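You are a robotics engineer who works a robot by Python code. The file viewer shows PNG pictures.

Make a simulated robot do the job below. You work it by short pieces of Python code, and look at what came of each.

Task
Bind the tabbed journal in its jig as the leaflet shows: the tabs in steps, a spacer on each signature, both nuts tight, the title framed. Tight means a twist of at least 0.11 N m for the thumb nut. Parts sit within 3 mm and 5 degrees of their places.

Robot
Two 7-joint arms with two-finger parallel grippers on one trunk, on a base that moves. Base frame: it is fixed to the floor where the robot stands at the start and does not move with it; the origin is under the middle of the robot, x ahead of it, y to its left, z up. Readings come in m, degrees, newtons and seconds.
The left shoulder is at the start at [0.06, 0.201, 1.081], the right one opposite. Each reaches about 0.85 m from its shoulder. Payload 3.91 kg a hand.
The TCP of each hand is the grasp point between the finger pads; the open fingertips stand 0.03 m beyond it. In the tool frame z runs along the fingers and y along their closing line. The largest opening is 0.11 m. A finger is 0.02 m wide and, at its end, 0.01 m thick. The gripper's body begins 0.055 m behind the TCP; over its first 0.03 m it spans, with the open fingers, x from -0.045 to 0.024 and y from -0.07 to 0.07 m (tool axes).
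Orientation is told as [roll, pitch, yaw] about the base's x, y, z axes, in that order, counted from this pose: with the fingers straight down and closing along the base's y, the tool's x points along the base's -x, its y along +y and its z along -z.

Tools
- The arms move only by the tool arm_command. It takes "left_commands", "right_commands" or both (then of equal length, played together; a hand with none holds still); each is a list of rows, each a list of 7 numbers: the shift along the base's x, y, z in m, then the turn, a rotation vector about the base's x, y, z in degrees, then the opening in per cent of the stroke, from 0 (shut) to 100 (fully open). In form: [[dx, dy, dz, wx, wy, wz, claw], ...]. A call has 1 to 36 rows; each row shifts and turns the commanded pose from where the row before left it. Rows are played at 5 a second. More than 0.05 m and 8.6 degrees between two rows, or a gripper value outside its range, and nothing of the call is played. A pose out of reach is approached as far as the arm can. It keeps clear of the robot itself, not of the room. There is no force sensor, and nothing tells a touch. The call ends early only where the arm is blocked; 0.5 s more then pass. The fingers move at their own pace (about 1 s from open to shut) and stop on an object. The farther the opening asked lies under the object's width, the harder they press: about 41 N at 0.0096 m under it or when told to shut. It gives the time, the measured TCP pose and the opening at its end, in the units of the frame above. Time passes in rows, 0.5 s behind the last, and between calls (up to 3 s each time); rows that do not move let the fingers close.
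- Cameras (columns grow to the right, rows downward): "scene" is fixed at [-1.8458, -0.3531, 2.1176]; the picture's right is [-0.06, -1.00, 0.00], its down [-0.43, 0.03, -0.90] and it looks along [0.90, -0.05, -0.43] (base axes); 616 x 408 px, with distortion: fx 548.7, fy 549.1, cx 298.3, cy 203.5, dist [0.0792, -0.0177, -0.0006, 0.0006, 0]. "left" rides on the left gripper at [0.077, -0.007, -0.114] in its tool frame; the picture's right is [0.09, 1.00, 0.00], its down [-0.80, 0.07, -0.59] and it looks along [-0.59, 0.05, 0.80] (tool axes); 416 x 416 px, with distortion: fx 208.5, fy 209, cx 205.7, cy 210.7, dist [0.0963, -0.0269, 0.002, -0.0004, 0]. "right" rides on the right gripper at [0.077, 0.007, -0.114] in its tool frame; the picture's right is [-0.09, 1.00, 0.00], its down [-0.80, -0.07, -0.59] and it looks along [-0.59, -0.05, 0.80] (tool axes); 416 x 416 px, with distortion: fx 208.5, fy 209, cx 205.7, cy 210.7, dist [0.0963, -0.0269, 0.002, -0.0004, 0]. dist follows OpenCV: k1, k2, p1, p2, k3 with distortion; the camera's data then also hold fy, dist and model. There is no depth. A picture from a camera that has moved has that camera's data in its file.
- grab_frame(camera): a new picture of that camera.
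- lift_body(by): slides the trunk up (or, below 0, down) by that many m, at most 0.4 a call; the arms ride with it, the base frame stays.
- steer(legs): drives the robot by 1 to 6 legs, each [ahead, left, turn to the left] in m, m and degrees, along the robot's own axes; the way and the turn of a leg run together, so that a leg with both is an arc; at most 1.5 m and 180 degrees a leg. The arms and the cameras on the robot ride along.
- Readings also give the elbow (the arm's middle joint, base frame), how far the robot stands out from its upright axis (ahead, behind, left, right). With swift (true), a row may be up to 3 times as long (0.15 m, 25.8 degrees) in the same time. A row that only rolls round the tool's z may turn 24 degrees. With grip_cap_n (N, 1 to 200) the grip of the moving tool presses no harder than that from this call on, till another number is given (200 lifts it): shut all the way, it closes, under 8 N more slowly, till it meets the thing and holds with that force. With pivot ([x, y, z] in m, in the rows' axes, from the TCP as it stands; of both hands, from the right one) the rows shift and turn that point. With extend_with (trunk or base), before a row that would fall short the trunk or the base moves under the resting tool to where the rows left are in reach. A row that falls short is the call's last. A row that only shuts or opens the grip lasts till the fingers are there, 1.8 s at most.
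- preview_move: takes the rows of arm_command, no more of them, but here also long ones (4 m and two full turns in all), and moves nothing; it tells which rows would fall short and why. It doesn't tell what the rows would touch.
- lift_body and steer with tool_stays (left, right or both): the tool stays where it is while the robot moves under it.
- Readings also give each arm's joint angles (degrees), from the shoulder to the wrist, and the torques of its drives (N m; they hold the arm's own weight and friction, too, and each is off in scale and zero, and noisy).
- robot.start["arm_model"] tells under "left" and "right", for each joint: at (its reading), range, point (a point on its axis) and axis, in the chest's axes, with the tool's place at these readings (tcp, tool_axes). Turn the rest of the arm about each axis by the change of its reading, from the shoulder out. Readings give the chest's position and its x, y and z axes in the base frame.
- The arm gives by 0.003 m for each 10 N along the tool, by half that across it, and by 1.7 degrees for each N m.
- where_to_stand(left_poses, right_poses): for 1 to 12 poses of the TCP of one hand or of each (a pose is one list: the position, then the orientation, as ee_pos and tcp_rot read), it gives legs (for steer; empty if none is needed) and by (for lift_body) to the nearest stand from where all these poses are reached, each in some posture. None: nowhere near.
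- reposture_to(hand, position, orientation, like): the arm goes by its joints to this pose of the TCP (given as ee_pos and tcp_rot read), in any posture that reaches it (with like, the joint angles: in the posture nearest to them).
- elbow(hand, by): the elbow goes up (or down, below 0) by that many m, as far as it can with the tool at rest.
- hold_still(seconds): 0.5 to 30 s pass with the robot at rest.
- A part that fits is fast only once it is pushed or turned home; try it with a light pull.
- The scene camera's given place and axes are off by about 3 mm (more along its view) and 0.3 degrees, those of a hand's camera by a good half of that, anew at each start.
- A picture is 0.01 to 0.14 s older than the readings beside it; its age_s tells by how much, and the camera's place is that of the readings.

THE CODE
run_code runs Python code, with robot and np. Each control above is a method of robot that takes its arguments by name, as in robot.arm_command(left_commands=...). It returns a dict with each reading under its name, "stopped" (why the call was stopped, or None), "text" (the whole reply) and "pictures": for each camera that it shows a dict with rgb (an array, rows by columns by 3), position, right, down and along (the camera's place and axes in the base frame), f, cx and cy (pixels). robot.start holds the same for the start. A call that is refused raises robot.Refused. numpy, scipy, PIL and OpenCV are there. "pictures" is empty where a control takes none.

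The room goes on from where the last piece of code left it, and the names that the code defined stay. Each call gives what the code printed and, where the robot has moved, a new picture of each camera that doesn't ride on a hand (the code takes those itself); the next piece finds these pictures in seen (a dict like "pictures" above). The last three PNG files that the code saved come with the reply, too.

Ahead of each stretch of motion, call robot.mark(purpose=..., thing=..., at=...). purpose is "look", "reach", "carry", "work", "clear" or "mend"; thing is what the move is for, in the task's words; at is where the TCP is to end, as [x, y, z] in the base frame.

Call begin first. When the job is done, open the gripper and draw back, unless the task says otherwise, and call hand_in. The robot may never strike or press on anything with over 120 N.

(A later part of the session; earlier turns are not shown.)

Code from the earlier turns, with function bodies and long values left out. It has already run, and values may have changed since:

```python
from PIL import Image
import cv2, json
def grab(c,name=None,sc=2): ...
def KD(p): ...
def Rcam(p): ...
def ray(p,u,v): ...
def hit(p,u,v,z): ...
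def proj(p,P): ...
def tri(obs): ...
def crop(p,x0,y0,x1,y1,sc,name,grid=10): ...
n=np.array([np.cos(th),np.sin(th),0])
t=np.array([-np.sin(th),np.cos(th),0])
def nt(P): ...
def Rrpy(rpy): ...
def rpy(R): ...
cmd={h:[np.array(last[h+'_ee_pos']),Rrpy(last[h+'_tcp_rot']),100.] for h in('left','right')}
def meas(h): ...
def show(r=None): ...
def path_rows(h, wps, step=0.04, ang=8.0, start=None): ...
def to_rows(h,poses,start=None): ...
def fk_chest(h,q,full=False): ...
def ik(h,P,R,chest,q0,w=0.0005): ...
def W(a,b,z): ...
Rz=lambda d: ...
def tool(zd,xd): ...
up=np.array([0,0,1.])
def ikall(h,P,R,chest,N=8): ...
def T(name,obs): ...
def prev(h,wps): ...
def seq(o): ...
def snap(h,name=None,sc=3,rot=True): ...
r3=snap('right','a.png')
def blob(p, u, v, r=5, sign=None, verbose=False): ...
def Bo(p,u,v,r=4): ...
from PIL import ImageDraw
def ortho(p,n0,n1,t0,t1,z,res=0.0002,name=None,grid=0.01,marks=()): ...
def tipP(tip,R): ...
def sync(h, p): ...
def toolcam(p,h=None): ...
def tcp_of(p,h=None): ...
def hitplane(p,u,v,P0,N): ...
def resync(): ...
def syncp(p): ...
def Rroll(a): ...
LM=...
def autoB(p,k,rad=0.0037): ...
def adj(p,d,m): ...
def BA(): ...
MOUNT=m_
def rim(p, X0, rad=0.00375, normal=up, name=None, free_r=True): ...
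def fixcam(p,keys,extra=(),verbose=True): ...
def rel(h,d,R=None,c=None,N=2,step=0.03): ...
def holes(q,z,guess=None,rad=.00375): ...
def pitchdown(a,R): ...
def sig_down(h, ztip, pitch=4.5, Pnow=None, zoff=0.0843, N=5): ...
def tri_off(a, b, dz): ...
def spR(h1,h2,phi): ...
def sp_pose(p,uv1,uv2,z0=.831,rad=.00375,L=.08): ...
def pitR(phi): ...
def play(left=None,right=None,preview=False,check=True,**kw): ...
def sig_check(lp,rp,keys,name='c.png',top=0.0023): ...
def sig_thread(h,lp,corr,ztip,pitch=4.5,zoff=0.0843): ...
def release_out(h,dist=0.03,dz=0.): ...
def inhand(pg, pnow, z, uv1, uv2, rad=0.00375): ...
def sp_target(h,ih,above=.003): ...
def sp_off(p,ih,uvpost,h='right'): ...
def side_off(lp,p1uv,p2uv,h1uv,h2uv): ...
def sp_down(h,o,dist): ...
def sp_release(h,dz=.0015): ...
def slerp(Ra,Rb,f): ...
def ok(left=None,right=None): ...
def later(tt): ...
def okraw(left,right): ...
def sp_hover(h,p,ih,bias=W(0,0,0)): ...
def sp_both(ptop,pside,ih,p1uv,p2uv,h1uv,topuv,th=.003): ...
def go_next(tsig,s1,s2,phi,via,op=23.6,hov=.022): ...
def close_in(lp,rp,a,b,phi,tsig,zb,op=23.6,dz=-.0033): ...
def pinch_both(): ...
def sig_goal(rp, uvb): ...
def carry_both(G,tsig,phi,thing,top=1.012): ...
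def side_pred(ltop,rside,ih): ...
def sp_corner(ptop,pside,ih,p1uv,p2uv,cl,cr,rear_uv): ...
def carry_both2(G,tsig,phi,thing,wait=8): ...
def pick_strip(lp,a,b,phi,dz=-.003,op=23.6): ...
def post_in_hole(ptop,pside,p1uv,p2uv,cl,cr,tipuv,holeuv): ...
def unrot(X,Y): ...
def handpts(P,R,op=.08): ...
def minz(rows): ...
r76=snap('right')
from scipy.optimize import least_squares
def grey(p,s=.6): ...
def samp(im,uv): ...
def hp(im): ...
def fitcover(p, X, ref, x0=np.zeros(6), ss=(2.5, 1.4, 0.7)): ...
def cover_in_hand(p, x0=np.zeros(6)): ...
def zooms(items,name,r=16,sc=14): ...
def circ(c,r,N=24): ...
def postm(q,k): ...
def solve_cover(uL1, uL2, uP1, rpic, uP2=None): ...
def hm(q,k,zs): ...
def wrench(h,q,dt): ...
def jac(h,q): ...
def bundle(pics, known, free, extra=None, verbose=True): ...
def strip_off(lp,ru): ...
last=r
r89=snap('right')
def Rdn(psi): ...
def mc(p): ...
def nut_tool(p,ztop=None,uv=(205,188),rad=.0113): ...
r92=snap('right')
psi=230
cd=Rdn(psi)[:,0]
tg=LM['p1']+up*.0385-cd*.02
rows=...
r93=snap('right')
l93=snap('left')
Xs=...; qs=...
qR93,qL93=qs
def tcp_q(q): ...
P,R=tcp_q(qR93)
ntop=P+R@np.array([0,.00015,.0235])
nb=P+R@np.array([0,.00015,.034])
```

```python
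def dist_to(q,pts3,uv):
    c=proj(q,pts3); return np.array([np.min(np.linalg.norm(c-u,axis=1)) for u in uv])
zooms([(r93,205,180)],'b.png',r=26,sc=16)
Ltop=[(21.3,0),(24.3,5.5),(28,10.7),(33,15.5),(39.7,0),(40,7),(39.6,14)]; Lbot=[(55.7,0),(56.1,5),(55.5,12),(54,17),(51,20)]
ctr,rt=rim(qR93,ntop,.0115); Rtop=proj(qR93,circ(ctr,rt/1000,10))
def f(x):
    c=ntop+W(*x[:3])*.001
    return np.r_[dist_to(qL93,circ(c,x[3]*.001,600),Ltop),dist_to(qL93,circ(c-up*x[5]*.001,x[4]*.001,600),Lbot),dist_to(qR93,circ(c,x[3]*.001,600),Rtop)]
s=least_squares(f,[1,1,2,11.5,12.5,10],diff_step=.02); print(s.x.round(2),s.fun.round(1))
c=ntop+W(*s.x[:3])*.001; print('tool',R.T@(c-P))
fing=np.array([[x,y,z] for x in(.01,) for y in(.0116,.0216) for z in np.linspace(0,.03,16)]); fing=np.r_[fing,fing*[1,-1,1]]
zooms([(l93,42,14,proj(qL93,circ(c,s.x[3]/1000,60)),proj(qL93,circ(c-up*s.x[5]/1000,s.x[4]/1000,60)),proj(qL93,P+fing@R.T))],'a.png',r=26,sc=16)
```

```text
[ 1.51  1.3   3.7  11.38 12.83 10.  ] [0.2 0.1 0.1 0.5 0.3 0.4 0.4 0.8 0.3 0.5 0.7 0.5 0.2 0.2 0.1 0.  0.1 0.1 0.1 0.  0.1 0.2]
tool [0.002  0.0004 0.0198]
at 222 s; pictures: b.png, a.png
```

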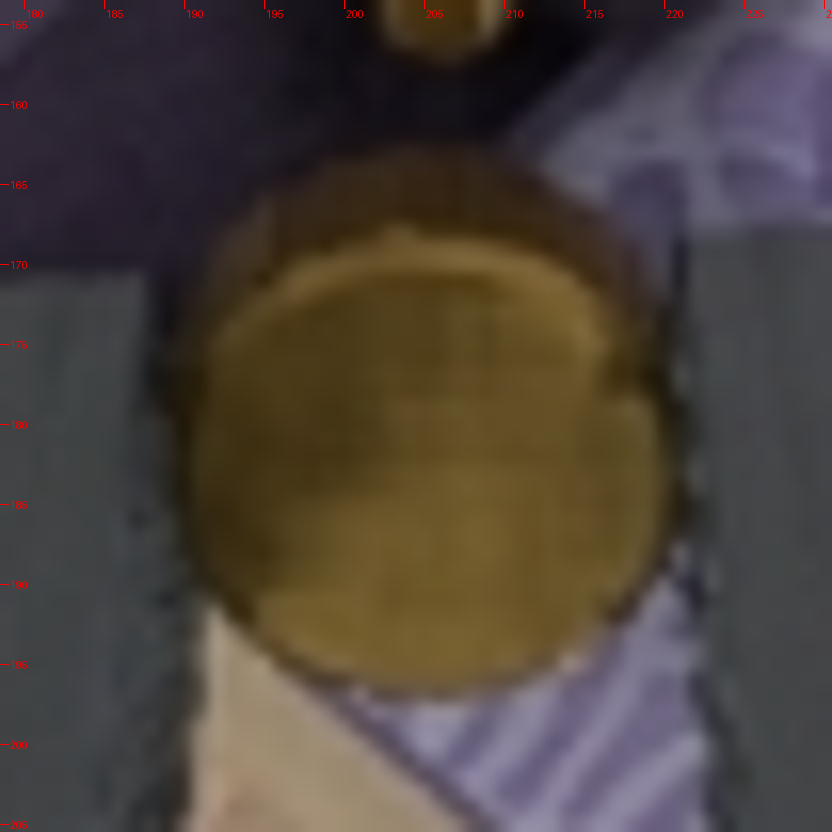

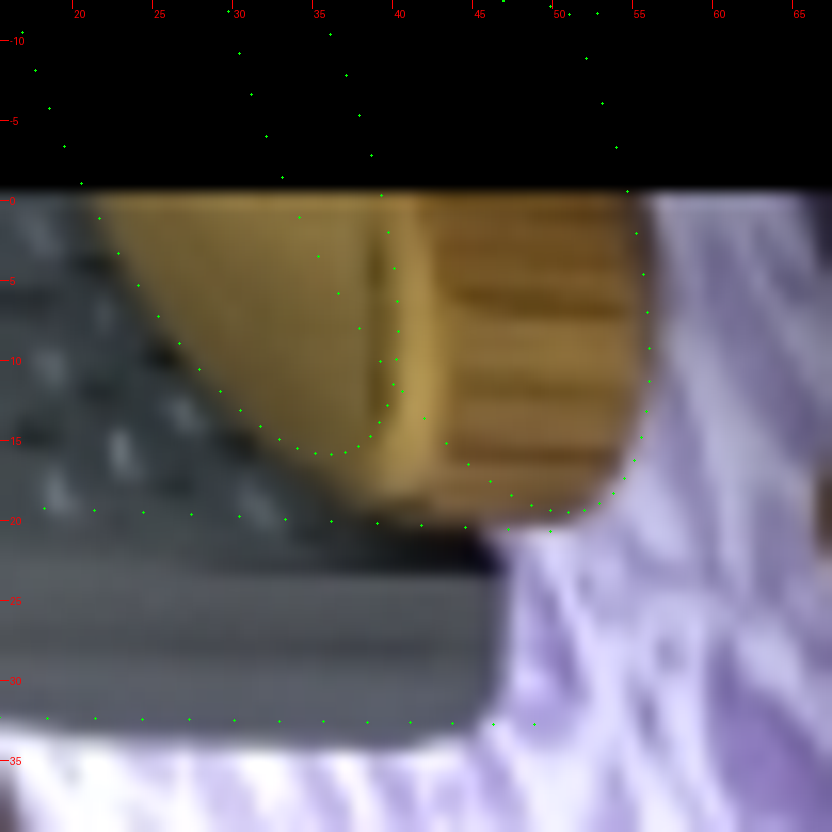

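```python
ims=[]
for p in (r3,r76,r89,r93):
    ims.append(p['rgb'][155:215,90:330])
im=np.vstack(ims); I=Image.fromarray(im).resize((240*6,240*6),Image.BICUBIC); d=ImageDraw.Draw(I)
for x in range(100,330,10):
    for j in range(4): d.line([((x-90+.5)*6,j*360),((x-90+.5)*6,j*360+8)],fill=(255,0,0)); d.text(((x-90+.5)*6+2,j*360+8),str(x),fill=(255,0,0))
tcq=adj(toolcam(r93),np.zeros(6),MOUNT['right'])
for j,op in enumerate((.11,.077,.0385,.023)):
    for y in range(160,215,10): d.text((2,(y-155+.5+j*60)*6-5),str(y),fill=(255,0,0))
    pts=np.array([[x,s_*(op/2+dy),z] for s_ in(1,-1) for x,dy,z in((.01,0,.03),(.01,.01,.03),(-.01,0,.03),(.01,.014,0),(.01,.01,0))])
    for u,v in proj(tcq,pts):
        X_=(u-90+.5)*6;Y_=(v-155+.5+j*60)*6; d.ellipse([X_-2,Y_-2,X_+2,Y_+2],fill=(0,255,0))
I.save('a.png')
```

```text
at 222 s; pictures: a.png
```

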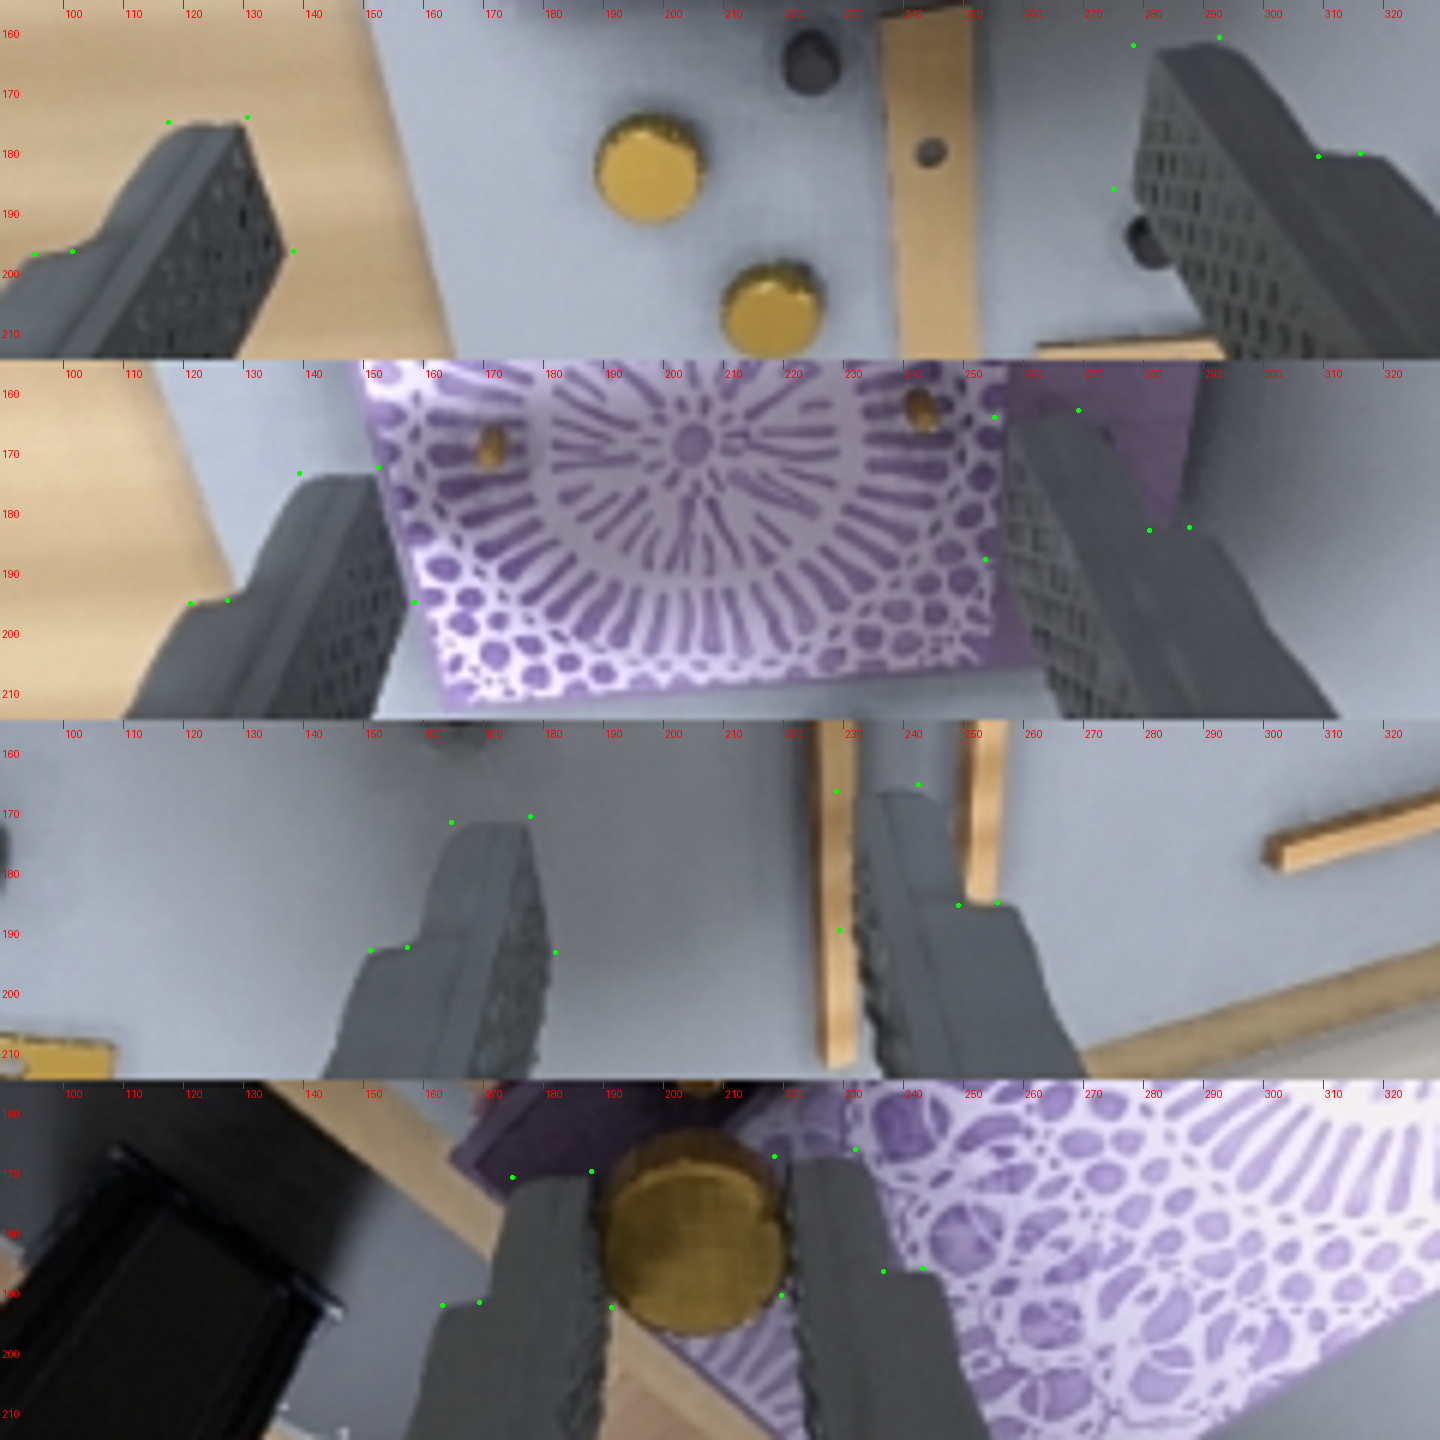

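```python
r94=snap('right'); l94=snap('left')
for a_,b_,box in((r93,r94,(280,110,340,170)),(l93,l94,(10,0,60,40)),(l93,l94,(60,10,130,70))):
    x0,y0,x1,y1=box; A=grey(a_)[y0:y1,x0:x1];B=grey(b_)[y0:y1,x0:x1]
    w=np.eye(2,3,dtype='f4'); cc,w=cv2.findTransformECC(A,B,w,cv2.MOTION_TRANSLATION); print(round(cc,3),w[:,2].round(2))
print(nt(np.array(r93['position'])),nt(np.array(r94['position'])),r93.get('age_s'),r94.get('age_s'))
```

```text
1.0 [-0.01  0.  ]
1.0 [-0.   -0.01]
1.0 [-0.01 -0.02]
[0.6429 0.0207 1.0457] [0.6429 0.0207 1.0457] 0.051 0.051
at 222 s; pictures: none, as the robot has not moved
```

```python
P,R=tcp_q(qR93); nutT=R.T@(ntop+W(*s.x[:3])*.001-P); print(nutT)
psi=245
def goto_tool(h,q,Pdes,Rdes):
    # command pose that takes the true tool pose (from adjusted camera q) to Pdes,Rdes
    P,R=tcp_q(q); return cmd[h][0]+(Pdes-P),Rdes@R.T@cmd[h][1]
Pd=LM['p1']+up*(.011+.0025)-Rdn(psi)@nutT
Pc,Rc_=goto_tool('right',qR93,Pd,Rdn(psi)); print(nt(Pc-cmd['right'][0]))
play(right=path_rows('right',[(Pc+up*.001-cd*.003,Rc_,0,2),(Pc,Rc_,0,1),(Pc,Rc_,0,1)]))
r95=snap('right'); l95=snap('left')
crop(r95,160,0,400,220,4,'a.png',grid=20); crop(l95,10,0,110,70,10,'b.png',grid=5)
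```

```text
[0.002  0.0004 0.0198]
[ 0.0122  0.0106 -0.0037]
t 222.9 stopped None
left [ 0.6797 -0.088   0.937 ] [-30.1, -4.6, -16.2] open 0.0438 err mm [ 0.4  0.4 -0.3] deg [ -6.78 101.85  32.98] 
   q [60.4, 65.9, 81.0, 106.2, 115.5, -64.9, -139.9] tq [-3.45, -14.71, 7.23, -0.76, 0.41, 0.39, 0.08]
right [ 0.5602 -0.2139  0.929 ] [0.2, -0.3, -133.6] open 0.0229 err mm [ 0.6  1.7 -0.4] deg [-16.08 -11.72 -18.35] 
   q [2.6, 62.1, 54.9, 103.5, -67.7, 73.0, -160.7] tq [-5.09, -13.83, 5.58, -2.13, -0.07, -0.08, 0.12]
at 223 s; pictures: scene, a.png, b.png
```

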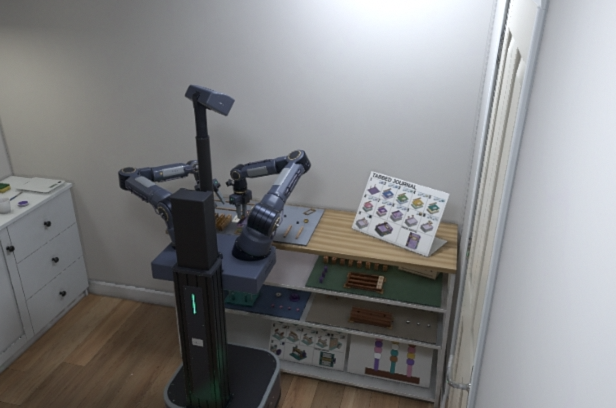

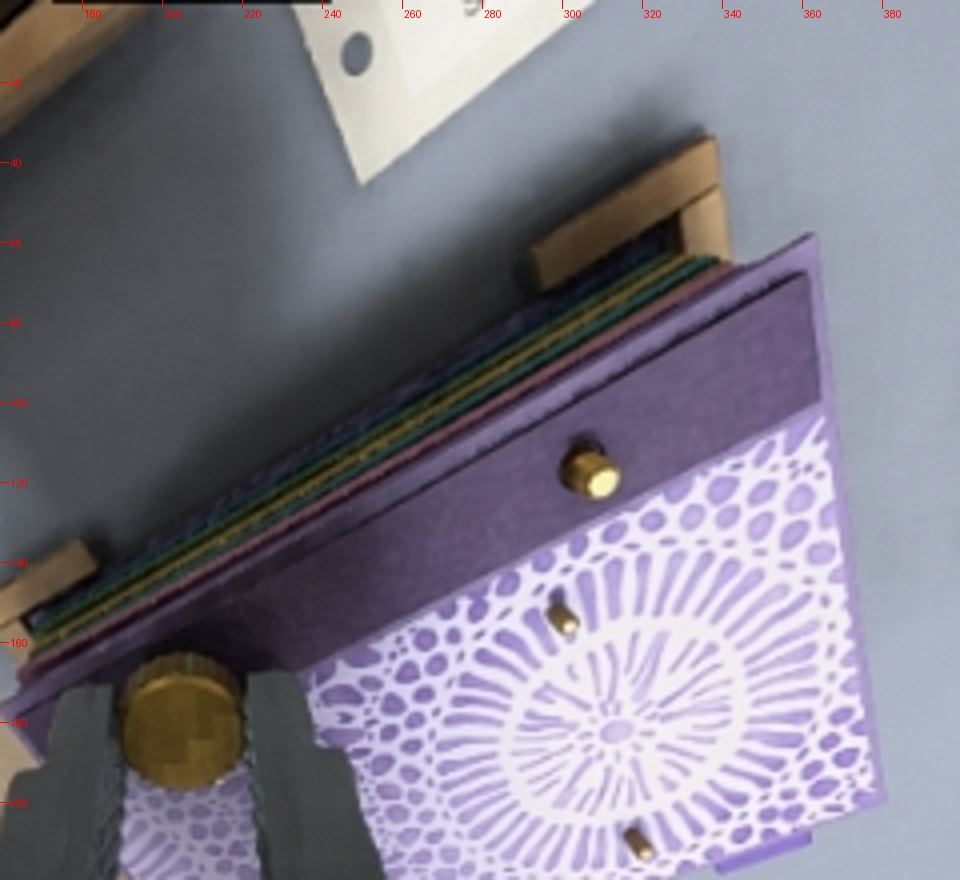

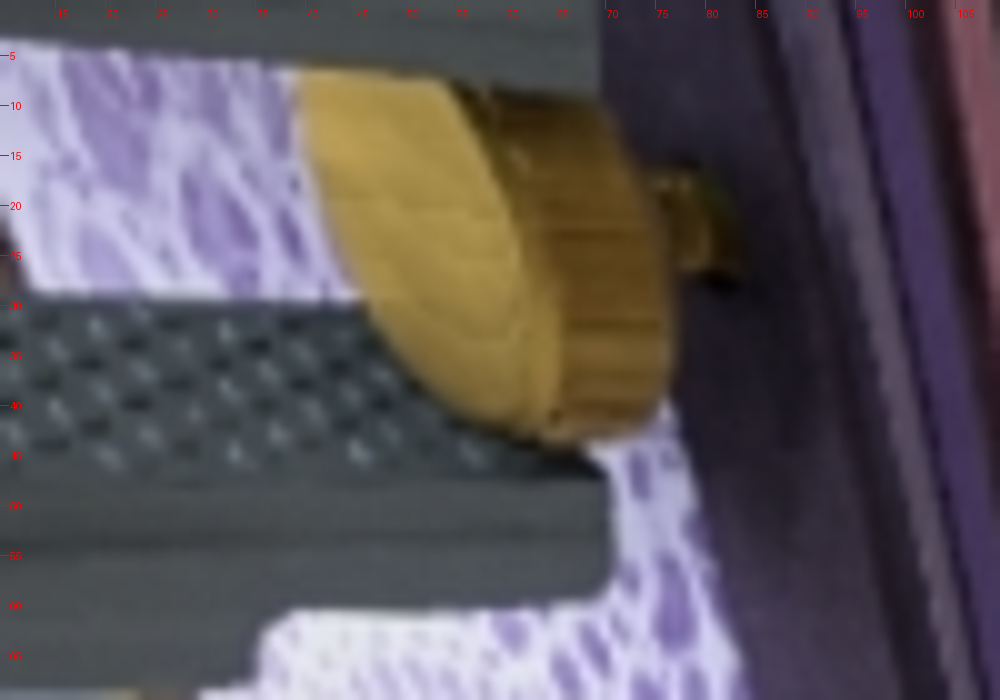

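```python
NN,TT=np.meshgrid(np.arange(.615,.712,.0008),np.arange(-.115,-.036,.0008),indexing='ij')
def coverz(tt): return .8825+.0267*(-.044-tt)
CP3=NN.reshape(-1,1)*n+TT.reshape(-1,1)*t+coverz(TT.reshape(-1,1))*up
k=np.ones(len(CP3),bool)
for P_ in(LM['pinL'],LM['pinR']): k&=np.linalg.norm((CP3-P_)[:,:2],axis=1)>.009
CP3=CP3[k]
def vis(q,X,op=.025):
    uv=proj(q,X); u,v=uv.T; w=op*680
    return (u>4)&(u<411)&(v>4)&(v<225)&~((np.abs(u-205)<w+20+(v-160)*.4)&(v>158))
def locate(p,refq=None,X=None,op=.025):
    refq=refq or qR93; X=CP3 if X is None else X; q0=mc(p); k=vis(q0,X,op)&vis(refq,X)
    q=fitcover(q0,X[k],(refq,X[k])); return q
qR95=locate(r95); print('p2',proj(qR95,LM['p2']),blob(r95,309.3,120,5),'k1',proj(qR95,LM['k1']),blob(r95,248,32,8))
P,R=tcp_q(qR95); print('tcp',nt(P),nt(R[:,2]),'nut top by rigid',nt(P+R@nutT))
qL95=dict(qL93); qL95['rgb']=l95['rgb']
A=grey(l93)[60:140,30:150];B=grey(l95)[60:140,30:150]; w=np.eye(2,3,dtype='f4'); cc,w=cv2.findTransformECC(A,B,w,cv2.MOTION_TRANSLATION); print('left drift',cc,w[:,2]); dl=w[:,2]
Lt=np.array([(38.5,8),(39,14),(40.8,21),(43.3,27),(47,33),(51,37.5),(53.5,8),(57,14),(59.8,20),(61.8,27)])-dl; Lb=np.array([(70.5,10),(73.3,16),(75.7,23),(77,30),(76.5,37),(74.5,41.5)])-dl
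c0=P+R@nutT; ctr,rt=rim(qR95,c0,.0114); Rtop=proj(qR95,circ(ctr,rt/1000,10))
def f(x):
    c=c0+W(*x[:3])*.001
    return np.r_[dist_to(qL95,circ(c,x[3]*.001,900),Lt),dist_to(qL95,circ(c-up*x[5]*.001,x[4]*.001,900),Lb),dist_to(qR95,circ(c,x[3]*.001,900),Rtop)]
s=least_squares(f,[.3,.3,.3,11.4,12.6,9.5],jac=lambda x:np.array([(f(x+e*.1)-f(x-e*.1))/.2 for e in np.eye(6)]).T); print(s.x.round(2),s.fun.round(1))
c=c0+W(*s.x[:3])*.001; print('nut top',nt(c),'tool',R.T@(c-P),'to post mm',nt(LM['p1']-c)*1000)
zooms([(l95,58,26,proj(qL95,circ(c,s.x[3]/1000,60))+dl,proj(qL95,circ(c-up*s.x[5]/1000,s.x[4]/1000,60))+dl)],'a.png',r=28,sc=16)
```

```text
fit [ 1.73 -0.11 -0.62 -4.49 -3.56 -0.91] corr 0.96
p2 [[310.4822 120.5351]] (np.float64(310.4601257720053), np.float64(120.37929667609409)) k1 [[249.3539  14.2428]] (np.float64(248.517890165304), np.float64(35.5551303629653))
tcp [ 0.5989 -0.0214  0.928 ] [-0.0021 -0.0057 -1.    ] nut top by rigid [ 0.6001 -0.0199  0.9082]
left drift 0.9881840940937372 [0.134  0.5473]
[ 0.55  0.05  0.51 11.23 11.05 11.81] [0.2 0.1 0.3 0.3 0.1 0.2 0.1 0.1 0.1 0.1 0.6 0.2 0.  0.2 0.6 0.1 0.1 0.1 0.1 0.  0.1 0.1 0.1 0.1 0.1 0.1]
nut top [ 0.6007 -0.0199  0.9087] tool [0.0022 0.0009 0.0193] to post mm [ -0.8623  -0.2217 -14.1429]
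at 223 s; pictures: a.png
```

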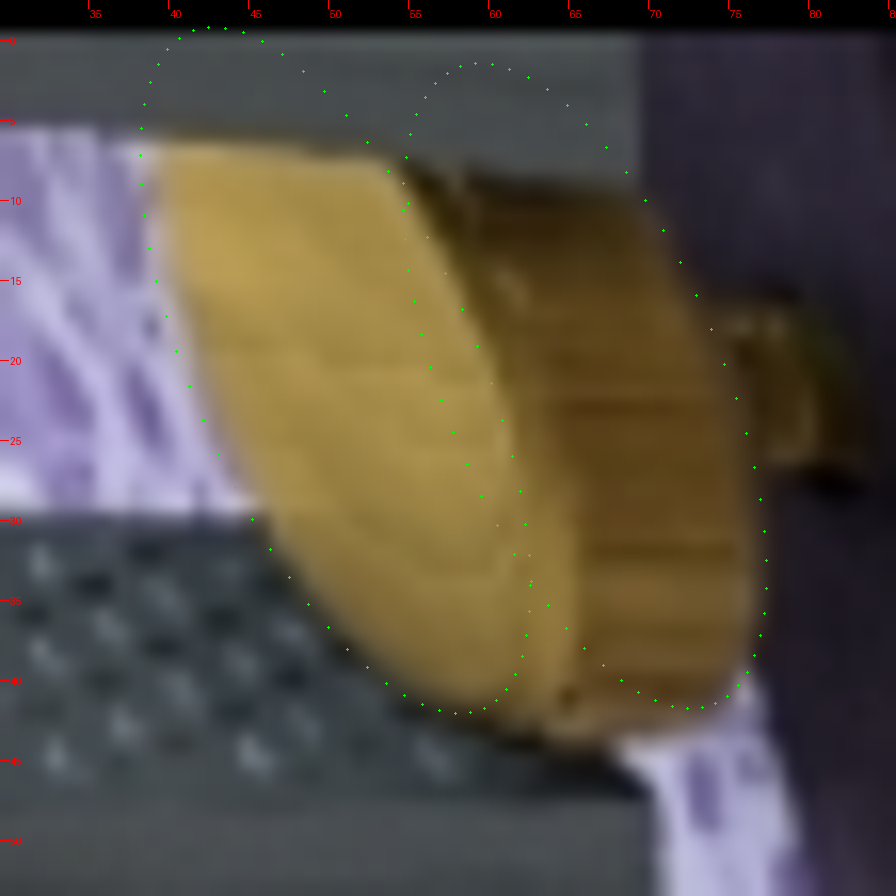

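```python
tq0=np.array(last['right_joint torques'])
def wr(h='right',ref=None):
    F,M=wrench(h,np.array(last[h+'_joint angles']),np.array(last[h+'_joint torques'])-(tq0 if ref is None else ref)); print('F',F.round(1),'M',M.round(2)); return F,M
robot.mark(purpose='work',thing='thumb nut',at=(LM['p1']+up*.025).round(3).tolist())
Pc,Rc_=goto_tool('right',qR95,P+W(-.0005,-.0002,0),Rdn(psi))
play(right=path_rows('right',[(Pc-up*.001,Rc_,0,1),(Pc-up*.005,Rc_,0,3)]))
wr(); r96=snap('right'); l96=snap('left')
q96=locate(r96); P,R=tcp_q(q96); print('tcp',nt(P),nt(R[:,2]),'nut top by rigid',nt(P+R@nutT))
zooms([(l96,62,26),(r96,205,180)],'a.png',r=26,sc=14)
```

```text
t 223.9 stopped None
left [ 0.6794 -0.0881  0.9373] [-30.1, -4.6, -16.3] open 0.0438 err mm [0.1 0.3 0. ] deg [ -6.69 101.85  32.91] 
   q [60.4, 65.9, 81.0, 106.2, 115.5, -64.9, -139.9] tq [-3.54, -14.14, 6.83, -1.23, 0.27, 0.39, 0.05]
right [ 0.5595 -0.214   0.9257] [0.2, 0.4, -133.6] open 0.0229 err mm [0.4 1.6 1.3] deg [-15.75 -11.83 -18.4 ] 
   q [3.0, 62.2, 54.6, 104.4, -68.5, 71.8, -160.2] tq [-4.05, -12.32, 4.49, -2.43, -0.29, -0.12, 0.03]
F [-2.8 -0.5  4.7] M [ 0.06 -0.38 -0.1 ]
fit [ 0.39  0.92 -0.96 -0.55 -3.51  0.78] corr 0.964
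tcp [ 0.5979 -0.0224  0.9243] [ 0.0039  0.0054 -1.    ] nut top by rigid [ 0.5992 -0.0207  0.9045]
at 224 s; pictures: scene, a.png
```

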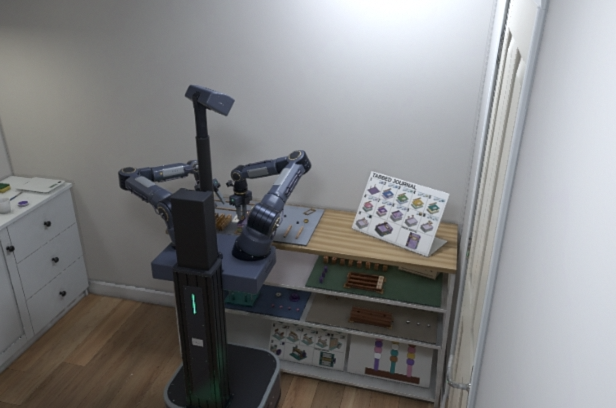

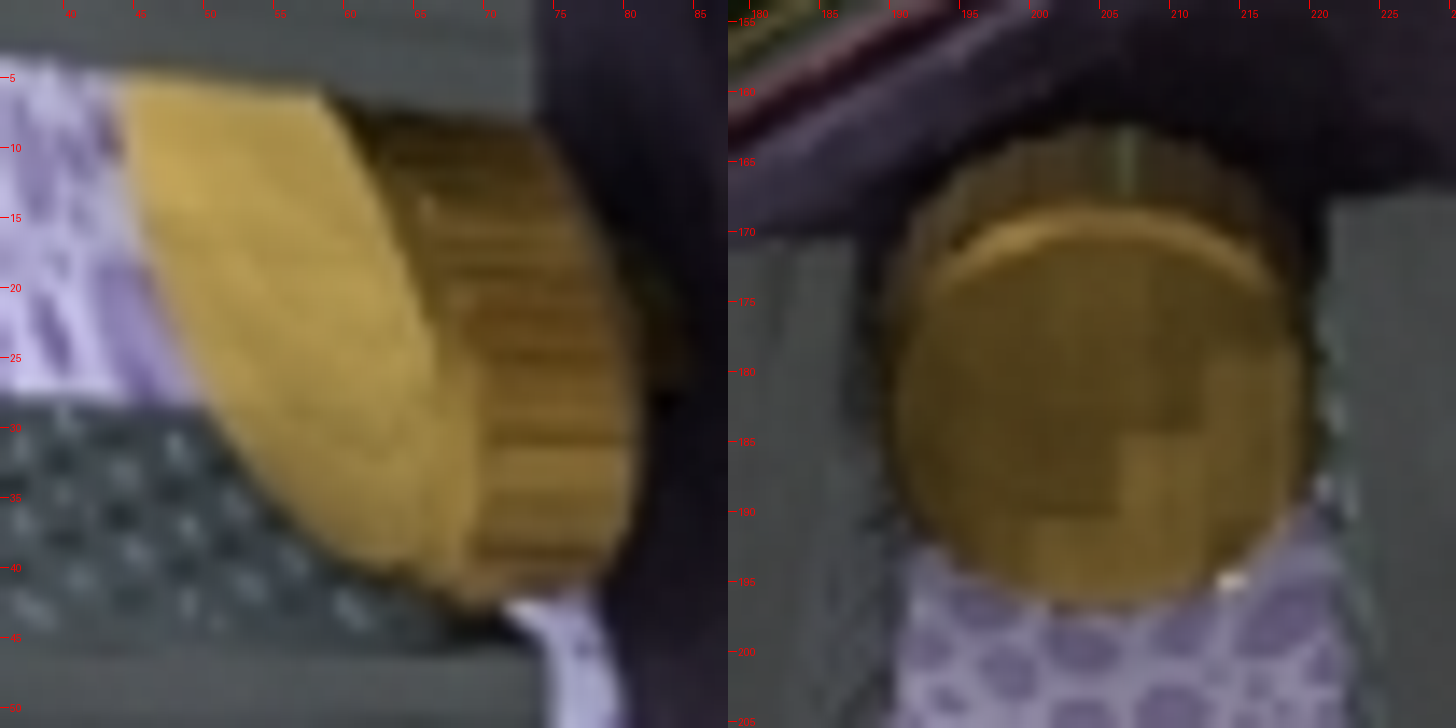

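```python
def turn_rows(h,deg,ecc=(0,0),feed=0.,N=None,claw=0,start=None):
    P,R,_=start or cmd[h]; e=np.array([ecc[0],ecc[1],0.]); C=P+R@e; N=N or int(np.ceil(abs(deg)/8.5)); out=[]
    for i in range(1,N+1):
        f=i/N; Ri=Rz(-deg*f)@R; out.append((C-up*feed*f-Ri@e,Ri,claw))
    return out
def state(tag=''):
    global rp,lp,qp
    wr(); rp=snap('right'); lp=snap('left')
    try:
        qp=locate(rp); P,R=tcp_q(qp); print('tcp',nt(P),nt(R[:,2]),'nut top by rigid',nt(P+R@nutT))
    except Exception as e: print('no fix',e)
play(right=turn_rows('right',100,(.001,0),.0004))
state(); r97,l97,q97=rp,lp,qp
zooms([(lp,64,26),(rp,205,180)],'a.png',r=26,sc=14); crop(rp,0,0,416,250,3,'b.png',grid=20)
```

```text
t 226.7 stopped None
left [ 0.6796 -0.0877  0.9383] [-30.1, -4.6, -16.2] open 0.0438 err mm [0.3 0.7 1. ] deg [ -6.78 101.85  32.98] 
   q [60.3, 65.8, 81.1, 106.1, 115.7, -65.0, -139.9] tq [-3.52, -15.11, 7.28, -1.02, 0.4, 0.39, 0.08]
right [ 0.5602 -0.2106  0.9259] [-0.1, 0.1, 126.5] open 0.0229 err mm [1.  3.5 1.9] deg [ -8.51  17.55 -18.24] 
   q [-5.3, 54.8, 41.8, 103.9, -58.3, 62.5, -65.5] tq [-2.51, -13.07, 1.9, -2.6, -0.34, 1.23, 0.12]
F [-6.4  2.6  4.5] M [ 0.81 -1.24  0.01]
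fit [ 1.08  2.6  -0.37  2.73 -2.72 -3.56] corr 0.962
tcp [ 0.5982 -0.0187  0.9243] [ 0.0004 -0.0002 -1.    ] nut top by rigid [ 0.5996 -0.0201  0.9045]
at 227 s; pictures: scene, a.png, b.png
```

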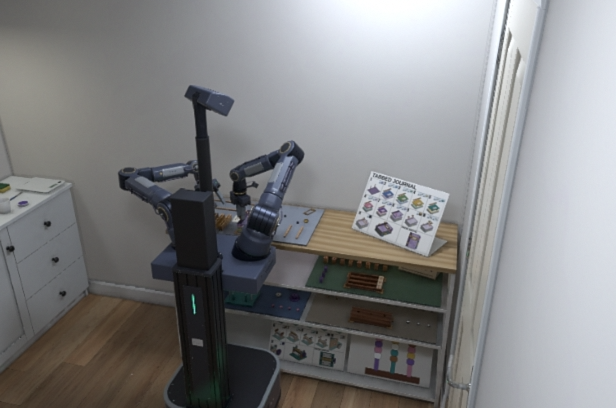

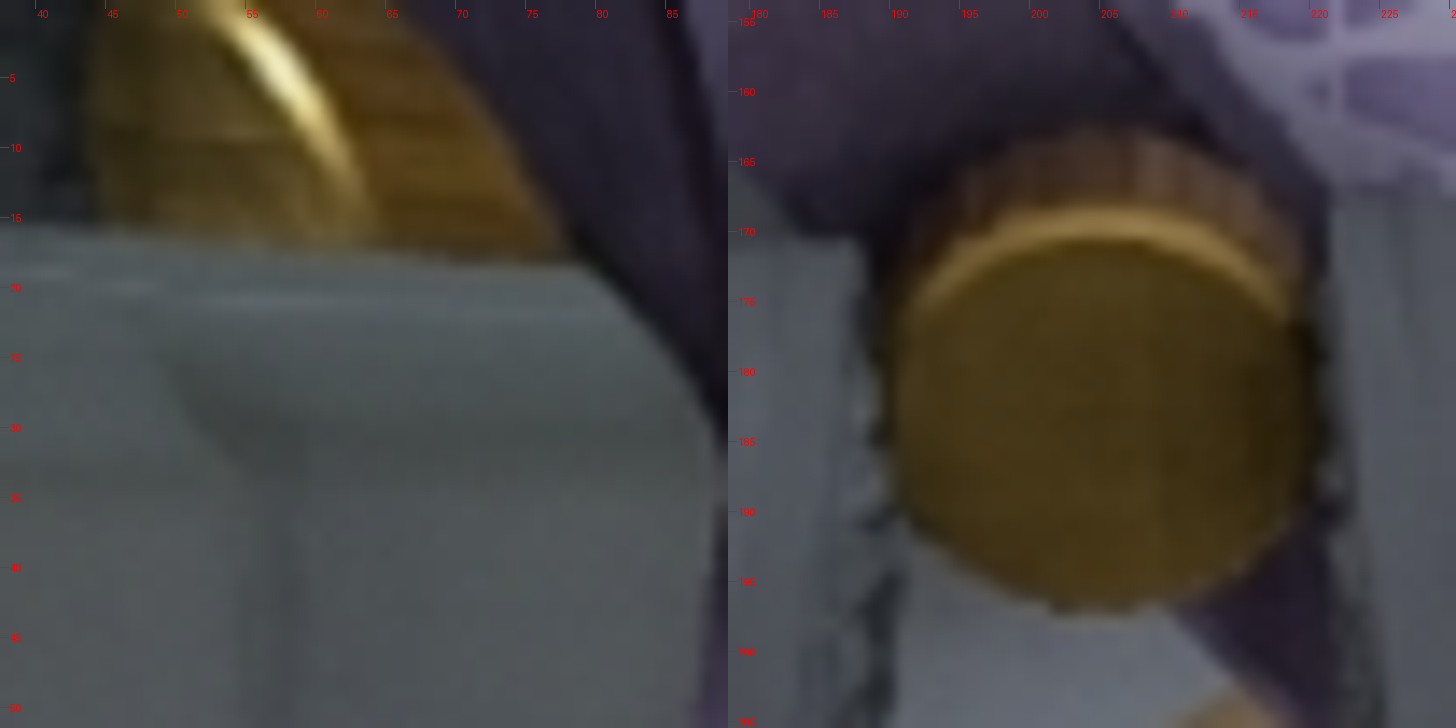

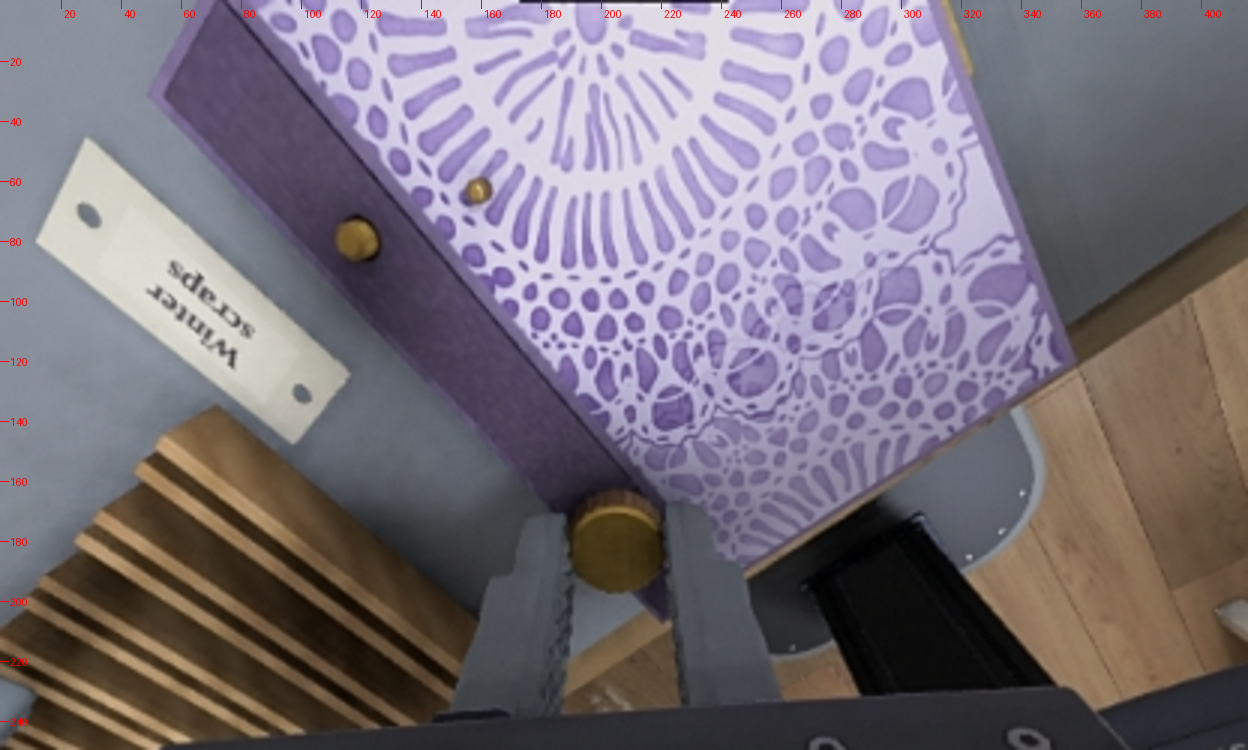

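```python
st=[cmd['right'][0]+W(-.0008,.0004,0),cmd['right'][1],0]
play(right=turn_rows('right',110,(.0018,0),.0004,start=st))
state(); r98,l98,q98=rp,lp,qp
zooms([(lp,64,26),(rp,205,180)],'a.png',r=26,sc=14); crop(rp,0,0,416,250,3,'b.png',grid=20)
```

```text
t 229.6 stopped None
left [ 0.6797 -0.0877  0.9384] [-30.1, -4.6, -16.2] open 0.0438 err mm [0.4 0.7 1.1] deg [ -6.78 101.85  32.98] 
   q [60.3, 65.9, 81.0, 106.1, 115.6, -64.9, -139.9] tq [-3.45, -14.56, 7.18, -1.0, 0.36, 0.43, 0.09]
right [ 0.5619 -0.2119  0.9244] [0.2, 0.1, 16.8] open 0.0229 err mm [0.6 2.5 0.8] deg [ 19.67   2.17 -17.96] 
   q [-20.2, 48.2, 20.1, 103.0, -41.0, 51.5, 31.9] tq [-3.82, -13.03, 2.03, -2.55, 0.06, 0.71, 0.13]
F [-6.4  1.   2.6] M [ 0.52 -1.7   0.04]
fit [ 0.48 -0.52 -1.01 -3.46  0.02 -1.8 ] corr 0.938
tcp [ 0.6016 -0.02    0.9241] [-0.0045  0.0055 -1.    ] nut top by rigid [ 0.5997 -0.0207  0.9043]
at 230 s; pictures: scene, a.png, b.png
```

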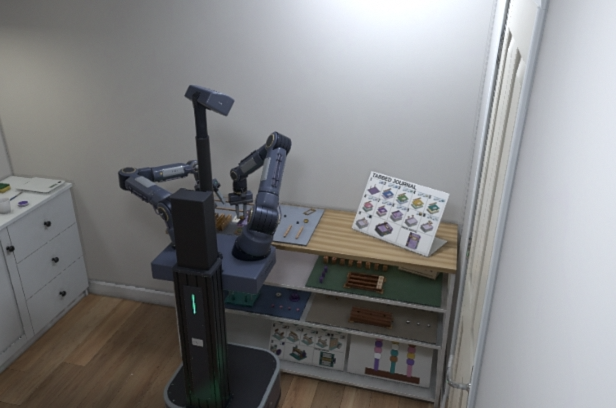

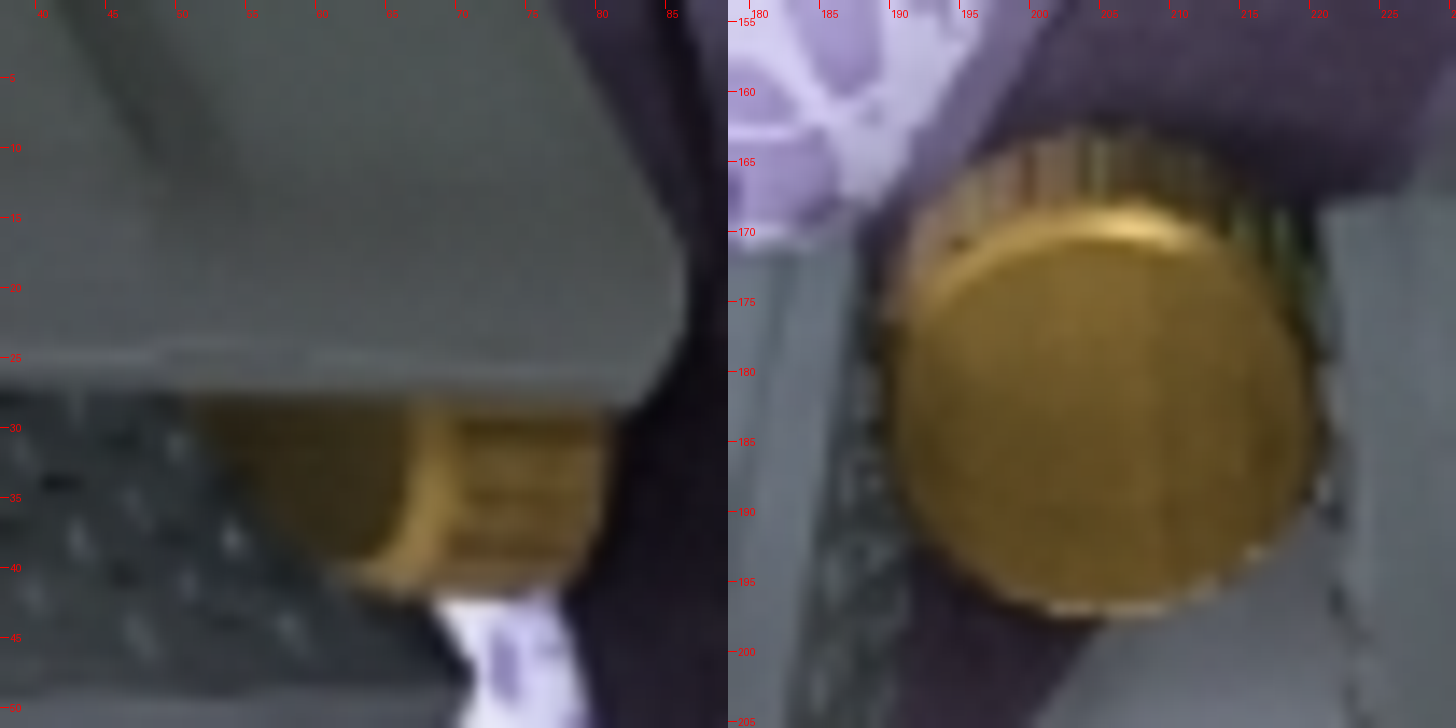

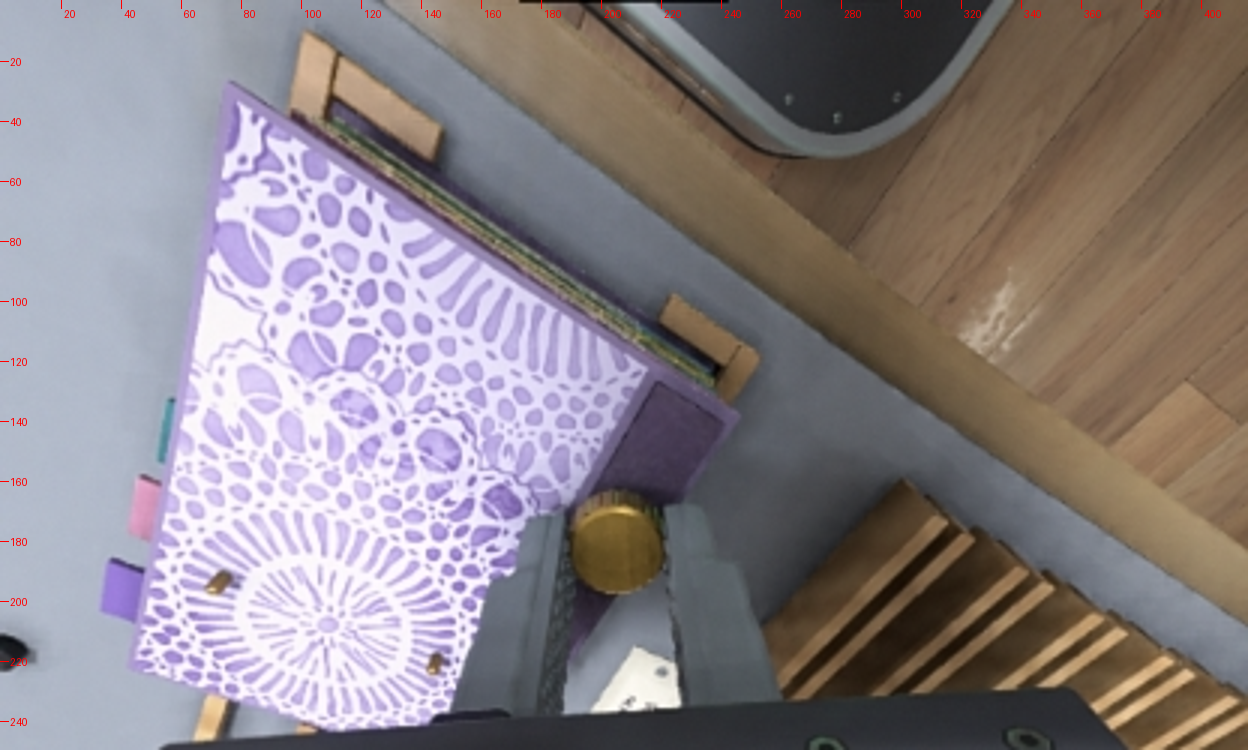

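```python
def ldrift(l,ref=None,box=(90,0,150,100)):
    x0,y0,x1,y1=box; A=hp(grey(ref or l93))[y0:y1,x0:x1];B=hp(grey(l))[y0:y1,x0:x1]; w=np.eye(2,3,dtype='f4'); cc,w=cv2.findTransformECC(A,B,w,cv2.MOTION_TRANSLATION); return w[:,2]
for l in(l95,l96,l97,l98): print(ldrift(l))
im=np.vstack([np.hstack([l['rgb'][0:50,40:100] for l in ls]) for ls in((l95,l96),(l97,l98))]).astype('f4')
im=(255*(im/255)**.6).astype('u1')
I=Image.fromarray(im).resize((120*12,100*12),Image.BICUBIC); d=ImageDraw.Draw(I)
for j in range(2):
    for x in range(40,100,5): d.line([((x-40+.5+60*j)*12,0),((x-40+.5+60*j)*12,1200)],fill=(255,0,0)) if x in(70,80) else None
I.save('a.png')
```

```text
[-0.0364  0.1354]
[ 0.3224 -0.5246]
[-0.1522  0.7714]
[-0.0662  0.2487]
at 230 s; pictures: a.png
```

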